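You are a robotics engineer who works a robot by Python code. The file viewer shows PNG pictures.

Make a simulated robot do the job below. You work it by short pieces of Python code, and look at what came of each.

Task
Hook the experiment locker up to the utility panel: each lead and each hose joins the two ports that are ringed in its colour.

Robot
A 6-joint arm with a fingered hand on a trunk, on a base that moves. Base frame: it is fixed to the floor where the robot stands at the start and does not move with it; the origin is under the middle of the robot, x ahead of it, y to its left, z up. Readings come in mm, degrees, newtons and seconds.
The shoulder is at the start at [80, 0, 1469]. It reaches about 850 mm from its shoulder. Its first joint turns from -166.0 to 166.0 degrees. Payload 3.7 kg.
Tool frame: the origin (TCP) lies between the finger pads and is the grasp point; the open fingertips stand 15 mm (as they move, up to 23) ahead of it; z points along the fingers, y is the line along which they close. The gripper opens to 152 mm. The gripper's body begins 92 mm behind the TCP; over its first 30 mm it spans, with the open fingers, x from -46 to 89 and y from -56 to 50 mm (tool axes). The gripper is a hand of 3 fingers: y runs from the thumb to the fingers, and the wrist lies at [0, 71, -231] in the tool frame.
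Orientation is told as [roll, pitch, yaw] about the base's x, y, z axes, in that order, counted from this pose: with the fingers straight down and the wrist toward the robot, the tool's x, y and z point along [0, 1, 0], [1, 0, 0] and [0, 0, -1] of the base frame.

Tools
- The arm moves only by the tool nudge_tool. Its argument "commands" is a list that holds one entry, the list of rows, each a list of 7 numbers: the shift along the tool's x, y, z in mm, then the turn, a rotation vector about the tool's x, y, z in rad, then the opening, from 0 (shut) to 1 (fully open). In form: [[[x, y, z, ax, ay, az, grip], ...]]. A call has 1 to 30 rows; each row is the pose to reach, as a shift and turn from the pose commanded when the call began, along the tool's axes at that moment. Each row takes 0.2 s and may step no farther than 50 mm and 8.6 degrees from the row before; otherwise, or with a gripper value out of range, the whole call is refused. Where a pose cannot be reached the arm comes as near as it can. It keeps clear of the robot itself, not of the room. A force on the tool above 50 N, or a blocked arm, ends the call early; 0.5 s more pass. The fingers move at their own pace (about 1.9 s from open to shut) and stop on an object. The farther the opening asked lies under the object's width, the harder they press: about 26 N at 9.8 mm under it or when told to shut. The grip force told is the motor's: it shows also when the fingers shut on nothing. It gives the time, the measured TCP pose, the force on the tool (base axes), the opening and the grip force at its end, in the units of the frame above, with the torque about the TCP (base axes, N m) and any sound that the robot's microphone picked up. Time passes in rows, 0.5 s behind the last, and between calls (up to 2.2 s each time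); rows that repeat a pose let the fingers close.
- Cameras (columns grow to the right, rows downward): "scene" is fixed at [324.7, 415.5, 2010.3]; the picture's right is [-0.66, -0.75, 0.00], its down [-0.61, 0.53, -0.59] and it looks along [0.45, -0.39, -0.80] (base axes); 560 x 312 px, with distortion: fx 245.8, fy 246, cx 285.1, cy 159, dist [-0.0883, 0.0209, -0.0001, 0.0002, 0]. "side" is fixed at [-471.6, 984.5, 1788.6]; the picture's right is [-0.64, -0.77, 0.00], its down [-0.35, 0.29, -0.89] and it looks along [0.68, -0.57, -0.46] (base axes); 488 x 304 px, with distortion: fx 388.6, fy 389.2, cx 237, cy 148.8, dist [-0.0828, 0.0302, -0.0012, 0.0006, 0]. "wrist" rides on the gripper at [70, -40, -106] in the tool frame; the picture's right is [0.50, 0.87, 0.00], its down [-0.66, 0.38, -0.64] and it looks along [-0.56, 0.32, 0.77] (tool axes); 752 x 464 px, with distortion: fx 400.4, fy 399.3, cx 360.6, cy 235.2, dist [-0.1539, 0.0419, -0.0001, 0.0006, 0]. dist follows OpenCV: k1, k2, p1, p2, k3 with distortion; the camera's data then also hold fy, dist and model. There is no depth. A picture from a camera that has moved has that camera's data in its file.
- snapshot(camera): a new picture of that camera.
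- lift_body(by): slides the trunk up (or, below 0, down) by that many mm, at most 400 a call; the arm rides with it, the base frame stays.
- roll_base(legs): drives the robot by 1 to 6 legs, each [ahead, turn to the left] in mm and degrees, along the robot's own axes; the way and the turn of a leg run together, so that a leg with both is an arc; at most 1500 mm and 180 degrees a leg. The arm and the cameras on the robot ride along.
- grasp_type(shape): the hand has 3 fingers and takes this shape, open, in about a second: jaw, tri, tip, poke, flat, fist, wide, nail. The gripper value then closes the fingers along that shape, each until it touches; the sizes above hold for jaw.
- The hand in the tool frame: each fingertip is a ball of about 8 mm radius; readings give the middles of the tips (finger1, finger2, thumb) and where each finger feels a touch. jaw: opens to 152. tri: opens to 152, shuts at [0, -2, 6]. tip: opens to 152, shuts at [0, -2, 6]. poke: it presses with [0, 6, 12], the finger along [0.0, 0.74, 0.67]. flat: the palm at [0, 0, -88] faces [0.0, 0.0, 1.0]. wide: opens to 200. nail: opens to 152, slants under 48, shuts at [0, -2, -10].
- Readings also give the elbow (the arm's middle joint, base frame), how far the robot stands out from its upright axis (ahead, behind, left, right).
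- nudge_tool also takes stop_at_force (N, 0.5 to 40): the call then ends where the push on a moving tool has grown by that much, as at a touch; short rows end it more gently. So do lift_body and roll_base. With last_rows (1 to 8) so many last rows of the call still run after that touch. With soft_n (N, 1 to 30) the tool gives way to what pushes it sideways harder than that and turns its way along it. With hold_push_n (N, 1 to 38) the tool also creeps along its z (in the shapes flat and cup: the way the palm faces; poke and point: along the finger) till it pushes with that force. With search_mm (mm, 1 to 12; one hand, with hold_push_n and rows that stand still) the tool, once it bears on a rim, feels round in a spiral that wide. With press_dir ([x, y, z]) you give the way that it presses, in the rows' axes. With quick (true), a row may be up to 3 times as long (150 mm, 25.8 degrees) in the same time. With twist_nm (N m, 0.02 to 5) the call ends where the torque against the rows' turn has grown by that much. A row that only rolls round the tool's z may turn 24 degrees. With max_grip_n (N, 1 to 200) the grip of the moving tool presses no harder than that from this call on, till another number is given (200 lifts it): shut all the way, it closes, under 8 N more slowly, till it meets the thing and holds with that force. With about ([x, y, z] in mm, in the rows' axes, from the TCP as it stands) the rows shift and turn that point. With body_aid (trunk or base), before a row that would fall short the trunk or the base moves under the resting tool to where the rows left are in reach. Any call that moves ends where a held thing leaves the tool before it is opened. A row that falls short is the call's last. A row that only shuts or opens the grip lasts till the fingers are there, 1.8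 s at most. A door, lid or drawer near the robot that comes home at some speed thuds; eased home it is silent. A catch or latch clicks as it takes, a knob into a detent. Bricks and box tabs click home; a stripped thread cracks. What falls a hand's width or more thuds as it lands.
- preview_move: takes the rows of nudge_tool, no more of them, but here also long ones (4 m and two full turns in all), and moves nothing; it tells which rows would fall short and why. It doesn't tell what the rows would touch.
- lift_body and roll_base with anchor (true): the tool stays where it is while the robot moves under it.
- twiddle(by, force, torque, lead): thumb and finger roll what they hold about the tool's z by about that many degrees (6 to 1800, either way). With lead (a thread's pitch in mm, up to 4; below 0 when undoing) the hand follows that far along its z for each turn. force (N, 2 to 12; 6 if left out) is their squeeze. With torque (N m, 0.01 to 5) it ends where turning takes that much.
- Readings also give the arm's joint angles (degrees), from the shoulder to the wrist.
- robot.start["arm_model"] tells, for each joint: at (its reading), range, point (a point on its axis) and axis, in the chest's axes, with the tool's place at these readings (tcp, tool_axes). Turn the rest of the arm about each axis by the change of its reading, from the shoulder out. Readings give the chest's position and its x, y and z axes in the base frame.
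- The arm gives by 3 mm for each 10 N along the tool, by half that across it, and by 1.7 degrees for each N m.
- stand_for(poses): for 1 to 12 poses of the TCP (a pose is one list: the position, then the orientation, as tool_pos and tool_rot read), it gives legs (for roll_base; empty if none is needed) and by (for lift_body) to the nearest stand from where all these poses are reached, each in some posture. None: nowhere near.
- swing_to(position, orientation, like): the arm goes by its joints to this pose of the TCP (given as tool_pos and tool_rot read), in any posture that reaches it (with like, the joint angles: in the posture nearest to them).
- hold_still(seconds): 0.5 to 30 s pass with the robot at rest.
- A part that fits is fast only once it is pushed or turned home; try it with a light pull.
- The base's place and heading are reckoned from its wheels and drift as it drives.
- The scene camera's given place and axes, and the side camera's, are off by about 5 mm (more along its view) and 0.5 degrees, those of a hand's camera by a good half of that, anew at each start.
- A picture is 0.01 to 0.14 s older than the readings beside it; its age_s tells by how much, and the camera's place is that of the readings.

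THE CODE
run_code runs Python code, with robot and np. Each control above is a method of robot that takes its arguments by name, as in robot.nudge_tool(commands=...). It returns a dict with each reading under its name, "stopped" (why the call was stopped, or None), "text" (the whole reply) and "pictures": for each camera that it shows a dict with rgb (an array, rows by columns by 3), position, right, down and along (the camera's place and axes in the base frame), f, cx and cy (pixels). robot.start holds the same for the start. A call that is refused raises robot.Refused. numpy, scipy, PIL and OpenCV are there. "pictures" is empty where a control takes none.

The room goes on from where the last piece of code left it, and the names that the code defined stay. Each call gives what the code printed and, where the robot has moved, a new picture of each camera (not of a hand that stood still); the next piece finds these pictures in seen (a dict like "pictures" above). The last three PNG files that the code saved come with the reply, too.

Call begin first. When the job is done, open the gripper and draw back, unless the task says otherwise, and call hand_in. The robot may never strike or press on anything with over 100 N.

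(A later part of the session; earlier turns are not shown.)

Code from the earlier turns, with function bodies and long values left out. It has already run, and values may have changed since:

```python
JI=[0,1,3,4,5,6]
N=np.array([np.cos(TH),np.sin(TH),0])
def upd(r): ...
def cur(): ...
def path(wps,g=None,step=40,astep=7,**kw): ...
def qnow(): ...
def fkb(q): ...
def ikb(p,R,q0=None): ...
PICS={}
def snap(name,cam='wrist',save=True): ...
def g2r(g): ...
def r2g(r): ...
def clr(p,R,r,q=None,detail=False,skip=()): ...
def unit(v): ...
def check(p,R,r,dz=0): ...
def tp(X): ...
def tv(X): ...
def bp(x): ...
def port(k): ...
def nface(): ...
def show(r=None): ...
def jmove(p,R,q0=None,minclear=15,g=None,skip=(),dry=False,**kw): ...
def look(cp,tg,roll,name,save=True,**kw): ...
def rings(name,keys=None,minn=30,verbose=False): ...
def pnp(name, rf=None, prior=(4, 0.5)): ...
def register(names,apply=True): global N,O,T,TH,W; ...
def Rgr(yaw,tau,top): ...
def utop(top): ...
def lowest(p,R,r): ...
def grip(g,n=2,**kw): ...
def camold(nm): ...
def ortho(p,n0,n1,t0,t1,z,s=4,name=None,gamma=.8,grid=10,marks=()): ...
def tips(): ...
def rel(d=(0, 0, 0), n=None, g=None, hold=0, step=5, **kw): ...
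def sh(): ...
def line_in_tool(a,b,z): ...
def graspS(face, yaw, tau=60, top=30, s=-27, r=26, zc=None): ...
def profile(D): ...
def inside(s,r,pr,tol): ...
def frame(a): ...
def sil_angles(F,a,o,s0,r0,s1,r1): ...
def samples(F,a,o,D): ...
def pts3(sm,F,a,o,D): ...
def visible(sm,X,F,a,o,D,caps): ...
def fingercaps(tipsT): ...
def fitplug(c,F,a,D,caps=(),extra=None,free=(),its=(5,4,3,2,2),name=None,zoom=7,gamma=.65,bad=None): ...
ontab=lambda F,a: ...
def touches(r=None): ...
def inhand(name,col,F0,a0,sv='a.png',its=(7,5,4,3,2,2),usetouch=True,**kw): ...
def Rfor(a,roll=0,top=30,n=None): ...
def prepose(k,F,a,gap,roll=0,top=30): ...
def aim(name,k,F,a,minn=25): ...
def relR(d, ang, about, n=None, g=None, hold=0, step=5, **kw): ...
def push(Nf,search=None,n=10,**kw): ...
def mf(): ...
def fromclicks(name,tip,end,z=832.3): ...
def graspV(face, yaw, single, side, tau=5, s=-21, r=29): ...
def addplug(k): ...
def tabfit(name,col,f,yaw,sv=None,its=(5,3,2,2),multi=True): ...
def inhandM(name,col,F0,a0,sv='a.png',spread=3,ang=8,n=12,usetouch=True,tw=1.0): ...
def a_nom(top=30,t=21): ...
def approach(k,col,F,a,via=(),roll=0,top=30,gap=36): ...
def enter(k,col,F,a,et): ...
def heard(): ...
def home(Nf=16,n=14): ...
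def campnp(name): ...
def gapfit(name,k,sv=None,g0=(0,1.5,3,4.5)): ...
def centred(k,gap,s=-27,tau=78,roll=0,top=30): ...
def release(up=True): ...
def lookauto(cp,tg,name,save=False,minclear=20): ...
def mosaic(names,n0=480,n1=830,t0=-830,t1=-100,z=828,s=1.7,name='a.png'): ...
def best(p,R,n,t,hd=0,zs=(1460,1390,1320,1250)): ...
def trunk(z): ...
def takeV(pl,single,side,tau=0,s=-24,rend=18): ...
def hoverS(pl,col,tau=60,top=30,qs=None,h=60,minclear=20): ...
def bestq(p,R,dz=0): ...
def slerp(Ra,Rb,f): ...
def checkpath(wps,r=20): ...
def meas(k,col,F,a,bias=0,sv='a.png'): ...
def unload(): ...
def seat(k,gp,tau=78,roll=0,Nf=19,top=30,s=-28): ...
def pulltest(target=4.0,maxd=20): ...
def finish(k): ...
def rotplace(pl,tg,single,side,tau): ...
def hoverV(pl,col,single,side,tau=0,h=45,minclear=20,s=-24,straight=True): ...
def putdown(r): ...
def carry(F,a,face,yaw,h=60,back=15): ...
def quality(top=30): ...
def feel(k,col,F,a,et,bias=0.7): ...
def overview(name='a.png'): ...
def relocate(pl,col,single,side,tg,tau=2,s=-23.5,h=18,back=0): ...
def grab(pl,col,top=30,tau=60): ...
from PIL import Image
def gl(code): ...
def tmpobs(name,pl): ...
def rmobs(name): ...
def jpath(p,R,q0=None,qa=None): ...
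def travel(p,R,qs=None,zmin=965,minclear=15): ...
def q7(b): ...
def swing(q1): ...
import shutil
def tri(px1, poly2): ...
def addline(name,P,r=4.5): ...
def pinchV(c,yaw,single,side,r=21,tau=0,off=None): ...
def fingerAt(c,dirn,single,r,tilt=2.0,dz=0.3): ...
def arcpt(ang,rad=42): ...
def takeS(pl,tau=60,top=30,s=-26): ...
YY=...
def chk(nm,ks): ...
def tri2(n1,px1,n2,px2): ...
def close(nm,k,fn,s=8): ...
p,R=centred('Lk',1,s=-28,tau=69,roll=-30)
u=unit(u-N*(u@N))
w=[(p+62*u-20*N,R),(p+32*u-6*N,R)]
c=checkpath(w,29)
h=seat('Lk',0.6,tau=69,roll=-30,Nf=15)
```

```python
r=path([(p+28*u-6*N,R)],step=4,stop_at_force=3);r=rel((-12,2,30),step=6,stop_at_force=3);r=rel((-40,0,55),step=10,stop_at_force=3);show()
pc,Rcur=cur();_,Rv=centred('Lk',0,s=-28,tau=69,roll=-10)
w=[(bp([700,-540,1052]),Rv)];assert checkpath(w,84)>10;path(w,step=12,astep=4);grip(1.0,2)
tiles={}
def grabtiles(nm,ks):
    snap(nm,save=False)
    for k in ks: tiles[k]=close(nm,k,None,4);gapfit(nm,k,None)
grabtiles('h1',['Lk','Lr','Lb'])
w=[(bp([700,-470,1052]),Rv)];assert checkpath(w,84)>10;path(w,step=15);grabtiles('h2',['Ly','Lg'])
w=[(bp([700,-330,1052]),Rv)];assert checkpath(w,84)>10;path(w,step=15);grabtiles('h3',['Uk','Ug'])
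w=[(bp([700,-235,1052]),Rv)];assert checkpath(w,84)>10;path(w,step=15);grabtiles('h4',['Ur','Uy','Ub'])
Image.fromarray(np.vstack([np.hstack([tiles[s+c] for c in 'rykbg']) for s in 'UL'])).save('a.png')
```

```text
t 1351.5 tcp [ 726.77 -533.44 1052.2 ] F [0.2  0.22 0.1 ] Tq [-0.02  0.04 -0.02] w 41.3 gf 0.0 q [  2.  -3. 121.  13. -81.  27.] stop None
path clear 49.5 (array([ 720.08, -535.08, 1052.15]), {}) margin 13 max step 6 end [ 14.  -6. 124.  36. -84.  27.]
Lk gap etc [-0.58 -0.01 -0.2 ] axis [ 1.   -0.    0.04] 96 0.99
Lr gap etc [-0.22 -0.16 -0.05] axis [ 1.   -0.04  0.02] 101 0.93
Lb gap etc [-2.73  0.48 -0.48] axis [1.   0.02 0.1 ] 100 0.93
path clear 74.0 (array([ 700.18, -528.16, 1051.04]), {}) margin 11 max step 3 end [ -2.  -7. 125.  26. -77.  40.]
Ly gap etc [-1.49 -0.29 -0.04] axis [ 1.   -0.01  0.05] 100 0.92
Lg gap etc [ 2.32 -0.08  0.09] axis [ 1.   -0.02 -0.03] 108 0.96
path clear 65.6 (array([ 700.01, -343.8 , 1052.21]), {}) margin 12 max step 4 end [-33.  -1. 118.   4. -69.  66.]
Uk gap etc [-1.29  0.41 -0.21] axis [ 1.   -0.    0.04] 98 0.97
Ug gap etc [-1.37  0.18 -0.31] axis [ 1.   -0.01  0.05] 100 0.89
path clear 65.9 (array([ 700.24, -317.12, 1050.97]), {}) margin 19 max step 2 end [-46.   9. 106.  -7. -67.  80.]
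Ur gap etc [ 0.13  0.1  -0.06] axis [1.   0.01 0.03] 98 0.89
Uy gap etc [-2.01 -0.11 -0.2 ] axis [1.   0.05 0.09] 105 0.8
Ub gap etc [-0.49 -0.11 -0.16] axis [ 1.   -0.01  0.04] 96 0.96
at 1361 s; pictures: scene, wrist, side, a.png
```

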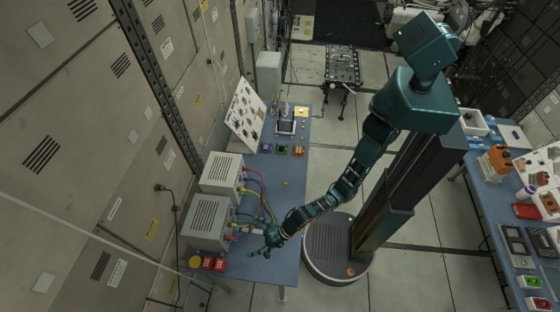

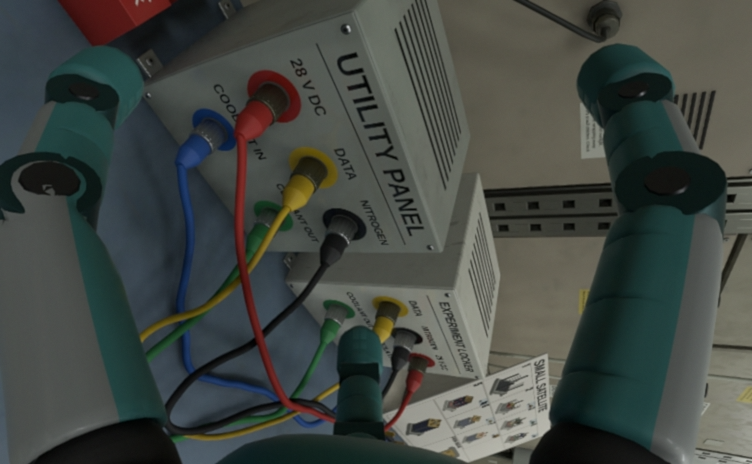

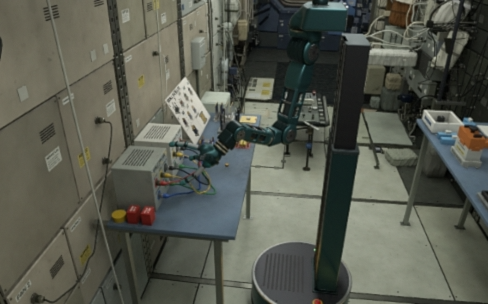

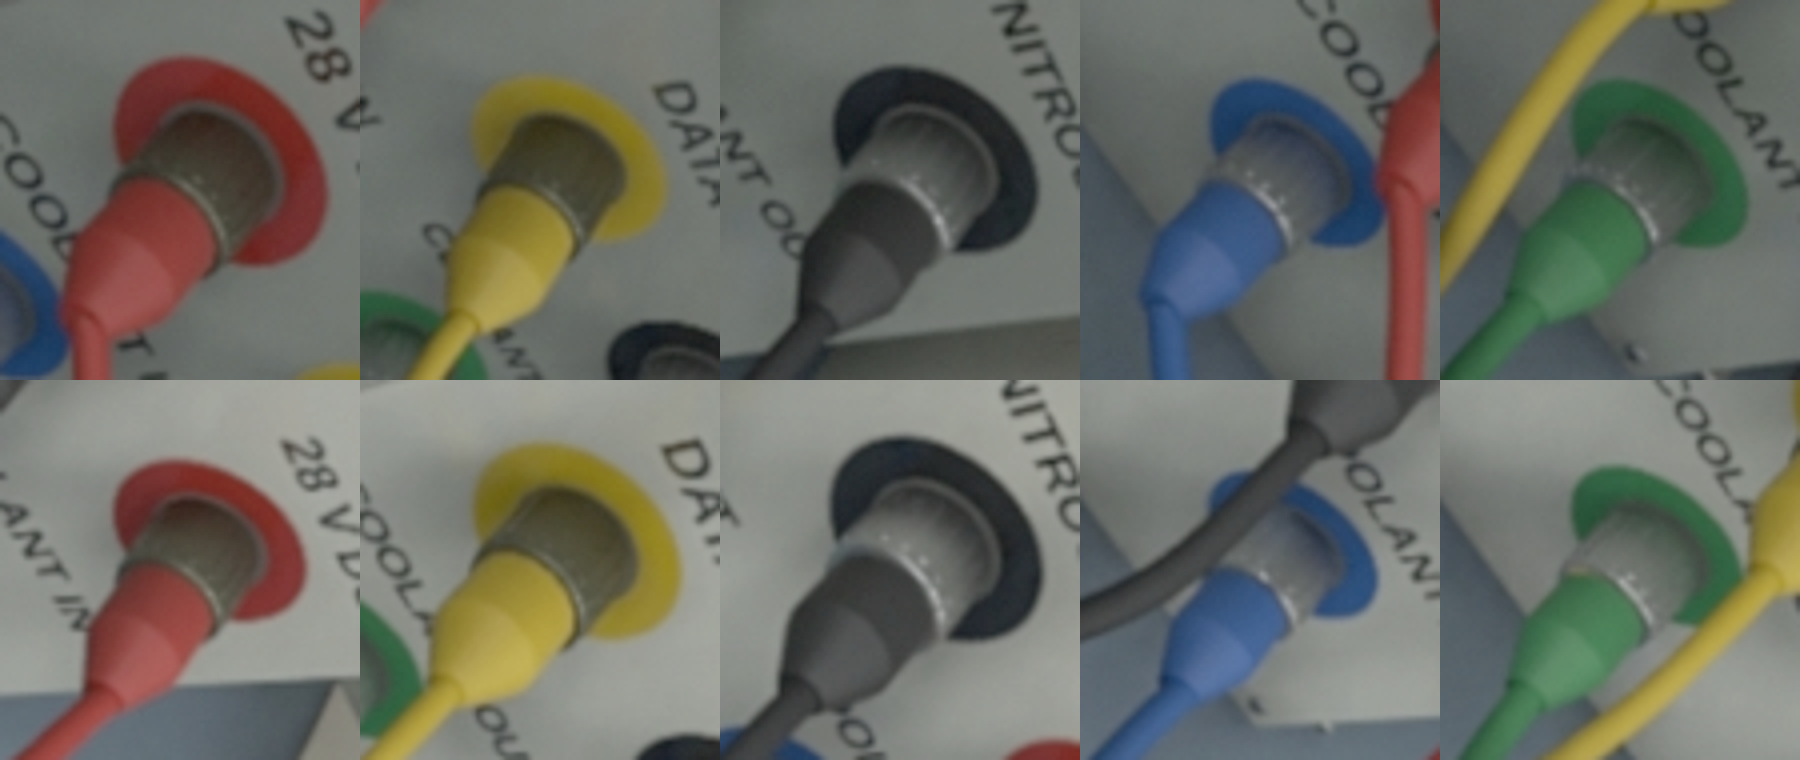

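```python
gapfit('h2','Lg','b.png',g0=(0,));gapfit('m2','Lg','c.png',g0=(0,1.5,3))
ims=[Image.fromarray((255*(np.array(PICS[nm]['rgb'])/255.)**0.65).astype(np.uint8)).crop(bx).resize((720,560),Image.BICUBIC) for nm,bx in (('m2',(110,0,240,101)),('g2',(25,0,155,101)))]
Image.fromarray(np.hstack([np.array(i) for i in ims])).save('a.png')
```

```text
Lg gap etc [ 2.24 -0.1   0.08] axis [ 1.   -0.02 -0.03] 109 0.93
Lg gap etc [-0.35  0.44  0.21] axis [1.   0.02 0.05] 84 0.96
at 1361 s; pictures: b.png, c.png, a.png
```

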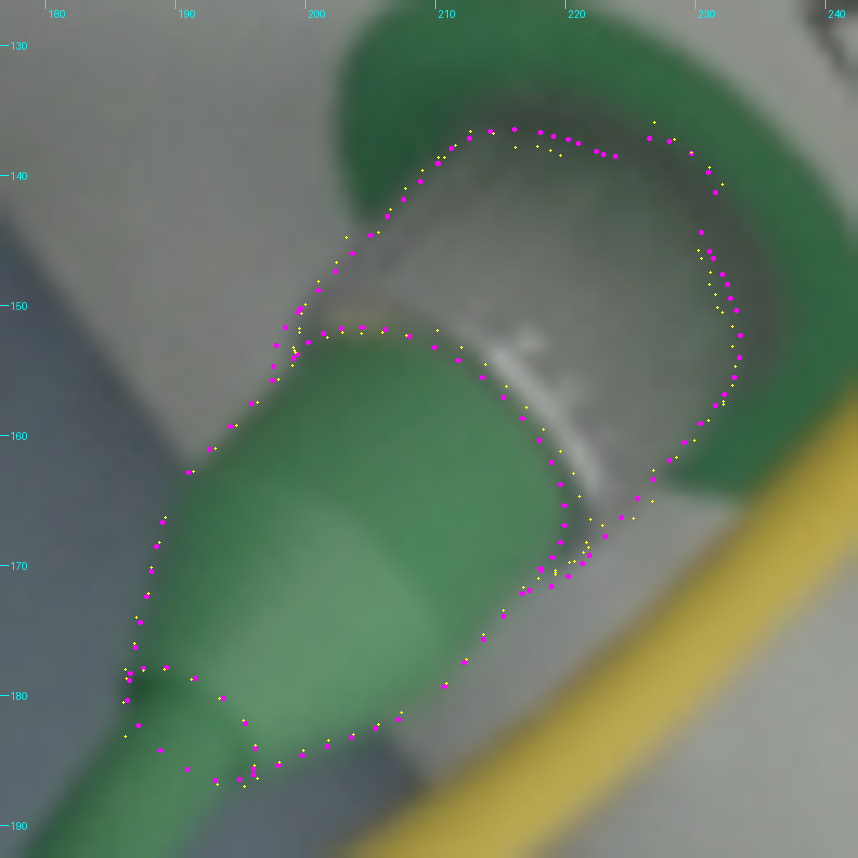

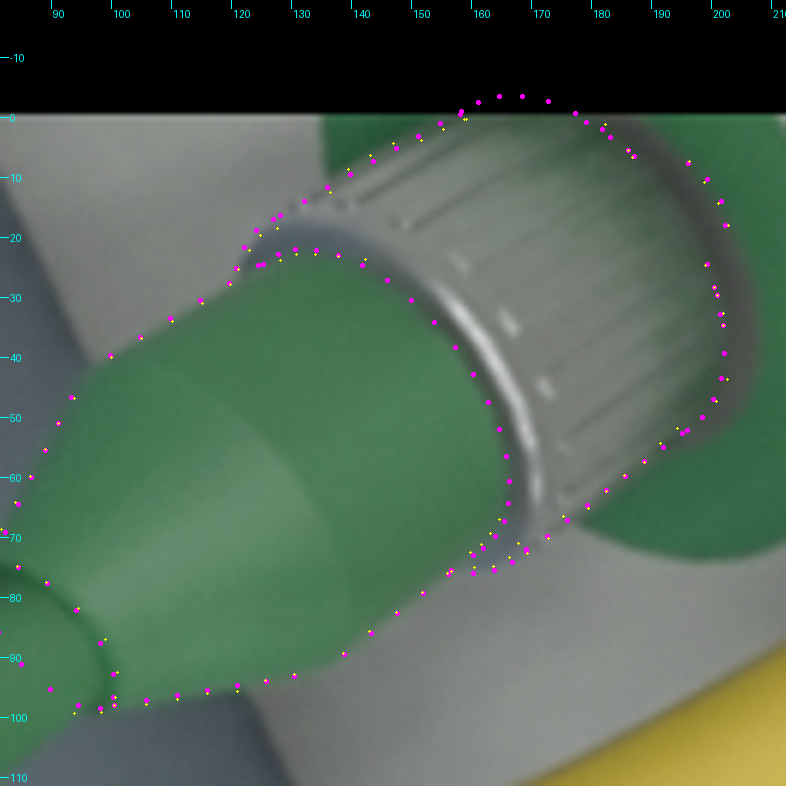

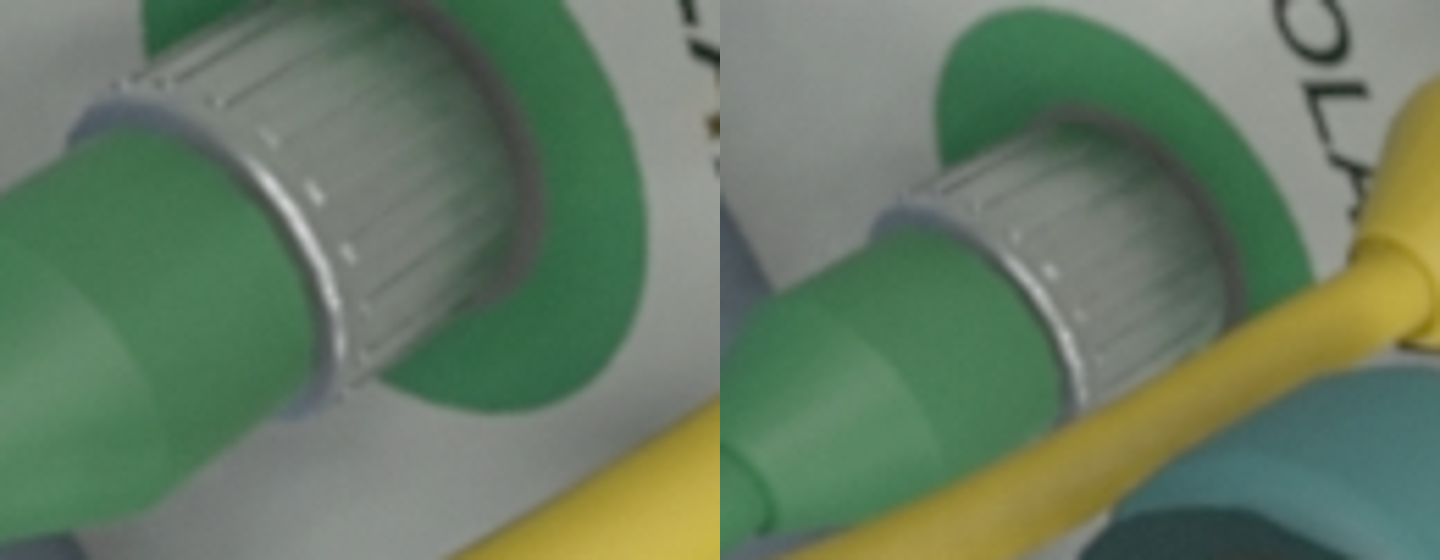

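```python
pc,Rcur=cur();w=[(bp([620,-250,1080]),Rcur)];assert checkpath(w,84)>20;path(w,step=20)
lookauto((560,-440,1170),(620,-440,828),'o2')
lookauto((575,-640,1160),(610,-640,828),'o3')
ortho('o3',540,640,-680,-560,828,5,'b.png')
pc,Rcur=cur();q=qnow().copy();q[0]=75;pq,Rq=fkb(q);print(tp(pq),jmove(pq,Rq,q,dry=True))
rel((0,0,30),step=15);hs=upd(robot.hold_still(seconds=2));print(hs['text'])
ims=[]
for c,box in (('scene',(180,70,330,300)),('side',(95,70,275,250))):
    A=np.array(robot.start['pictures'][c]['rgb']).astype(np.uint8);B=np.array(robot.snapshot(camera=c)['pictures'][c]['rgb']).astype(np.uint8)
    im=np.hstack([np.array(Image.fromarray(x).crop(box).resize(((box[2]-box[0])*4,(box[3]-box[1])*4),Image.LANCZOS)) for x in (A,B)]);Image.fromarray(im).save('cmp_'+c+'.png')
```

```text
path clear 100.0 (array([ 685.72, -237.2 , 1056.58]), {}) margin 20 max step 4 end [-56.   1. 123. -14. -77.  87.]
t 1366.3 tcp [ 588.5  -437.97 1037.6 ] F [ 0.31 -0.41  0.1 ] Tq [-0.02  0.04  0.01] w 150.1 gf 0.0 q [ 17. -16. 130.  70. -91.  69.] stop None
t 1368.3 tcp [ 595.77 -641.52 1025.4 ] F [ 0.   0.  -0.1] Tq [-0.02  0.01  0.  ] w 150.1 gf 0.1 q [ 51.  -9. 122.  73. -94.  72.] stop None
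[ 516.75 -767.3  1020.61] (np.float64(115.7), array([ 75. ,  -9.4,   0. , 122. ,  73.1, -94. ,  71.5]))
time_s: 1371.1
tool_pos: [872.2, -79.3, 1055.7]
tool_rot: [42.4, 21.4, -70.2]
contact_force: [0.4, -0.1, 0.7]
mean force: [-0.14, 0.0, -0.28]
ft_torque: [0.02, -0.01, -0.01]
gripper_width: 150.1
grip_force: 0.0
shape: jaw
fingertips: [[73.4, 42.3, 5.4], [-73.1, 42.6, 6.5], [0.1, -83.7, 5.9]]
joint angles: [51.1, -7.7, 0.0, 127.4, 73.7, -96.0, 78.3]
elbow: [531.6, -209.6, 1086.1]
trunk travel left (down, up): [-789.0, 51.0]
robot x, y, heading: [478.9, -265.2, 41.3]
stands out: [465.0, 268.0, 304.0, 304.0]
chest position: [479.9, -264.1, 1432.2]
chest axes: [[0.7542, 0.6567, 0.0], [-0.6567, 0.7542, 0.0], [0.0, 0.0, 1.0]]
at 1371 s; pictures: scene, wrist, side, b.png, cmp_scene.png, cmp_side.png
```

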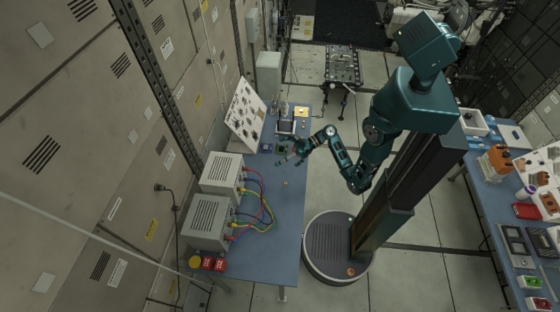

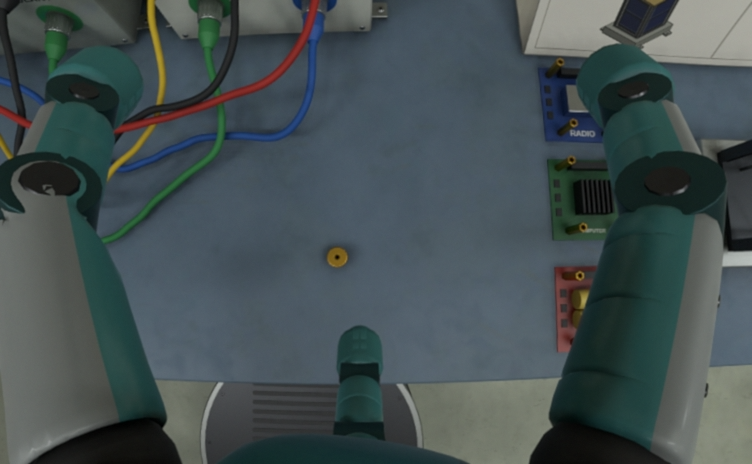

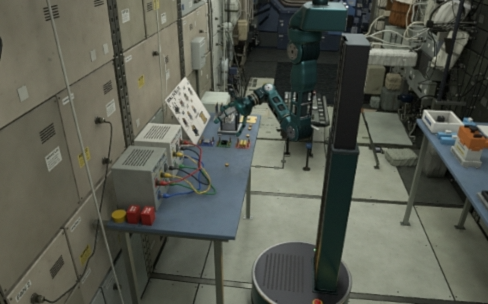

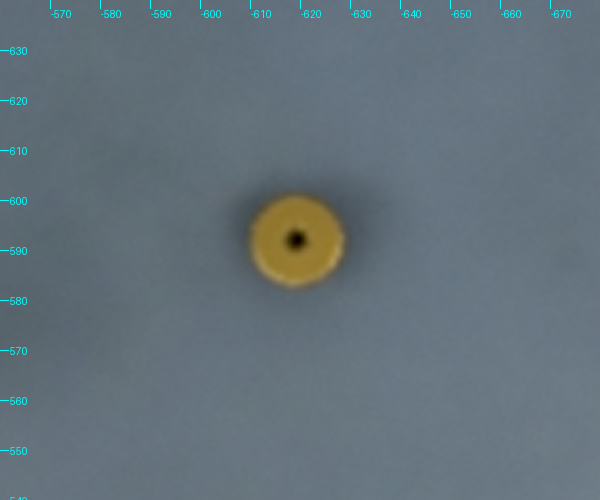

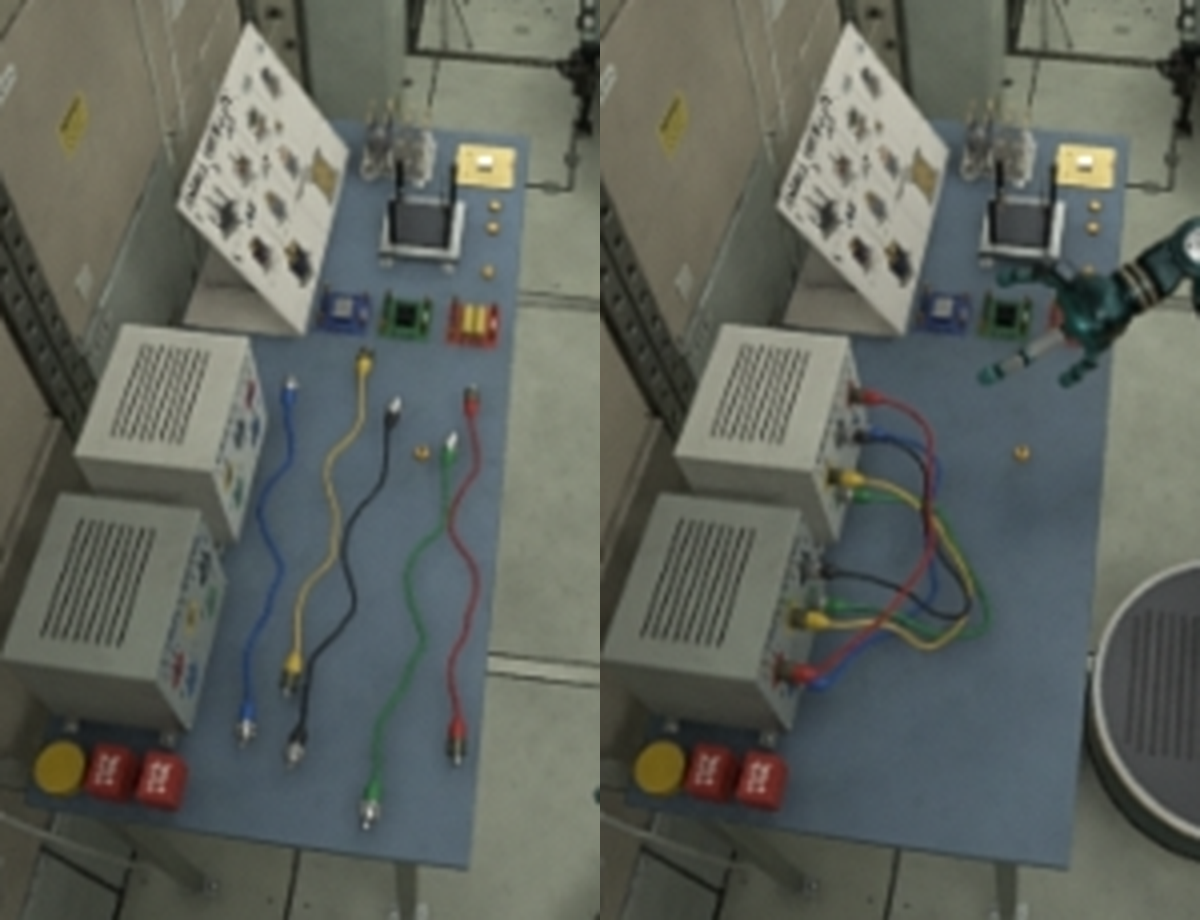

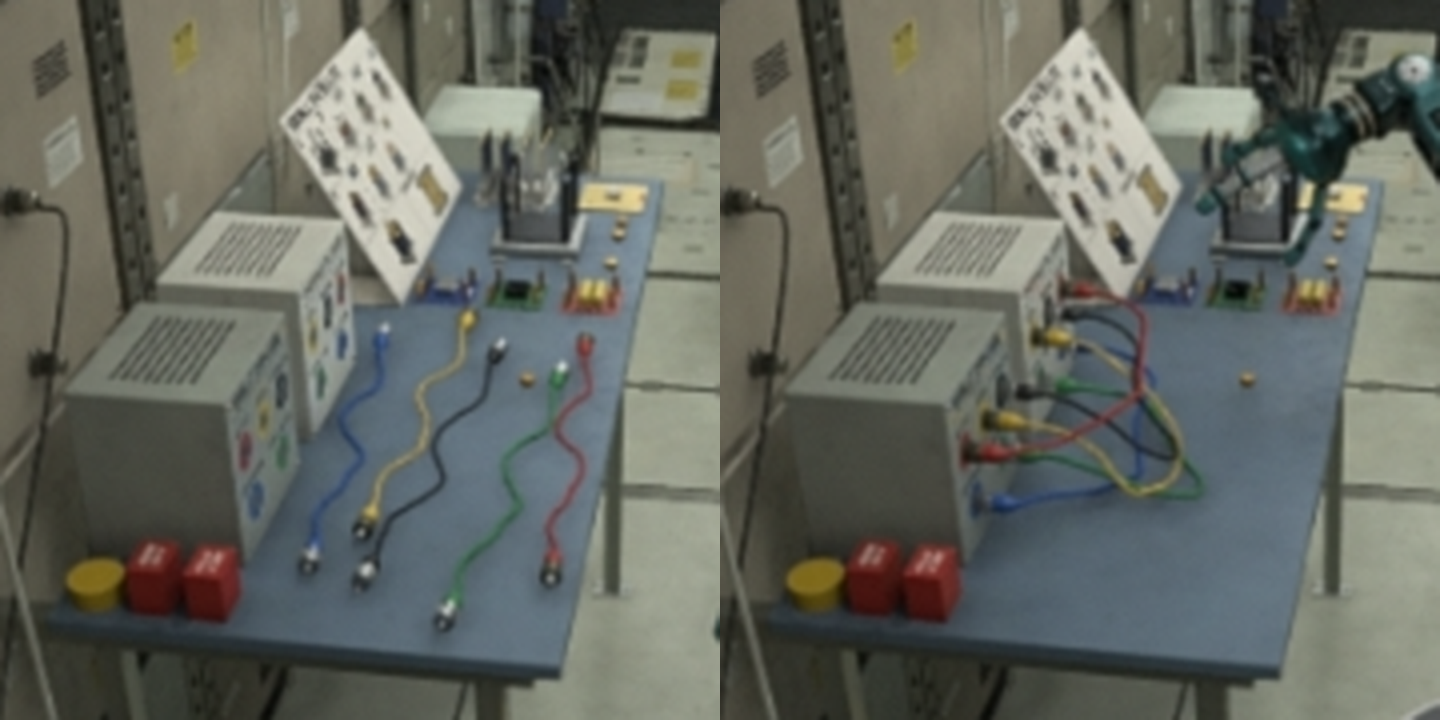

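Request:
hand_in()

```text
Handed in.
```

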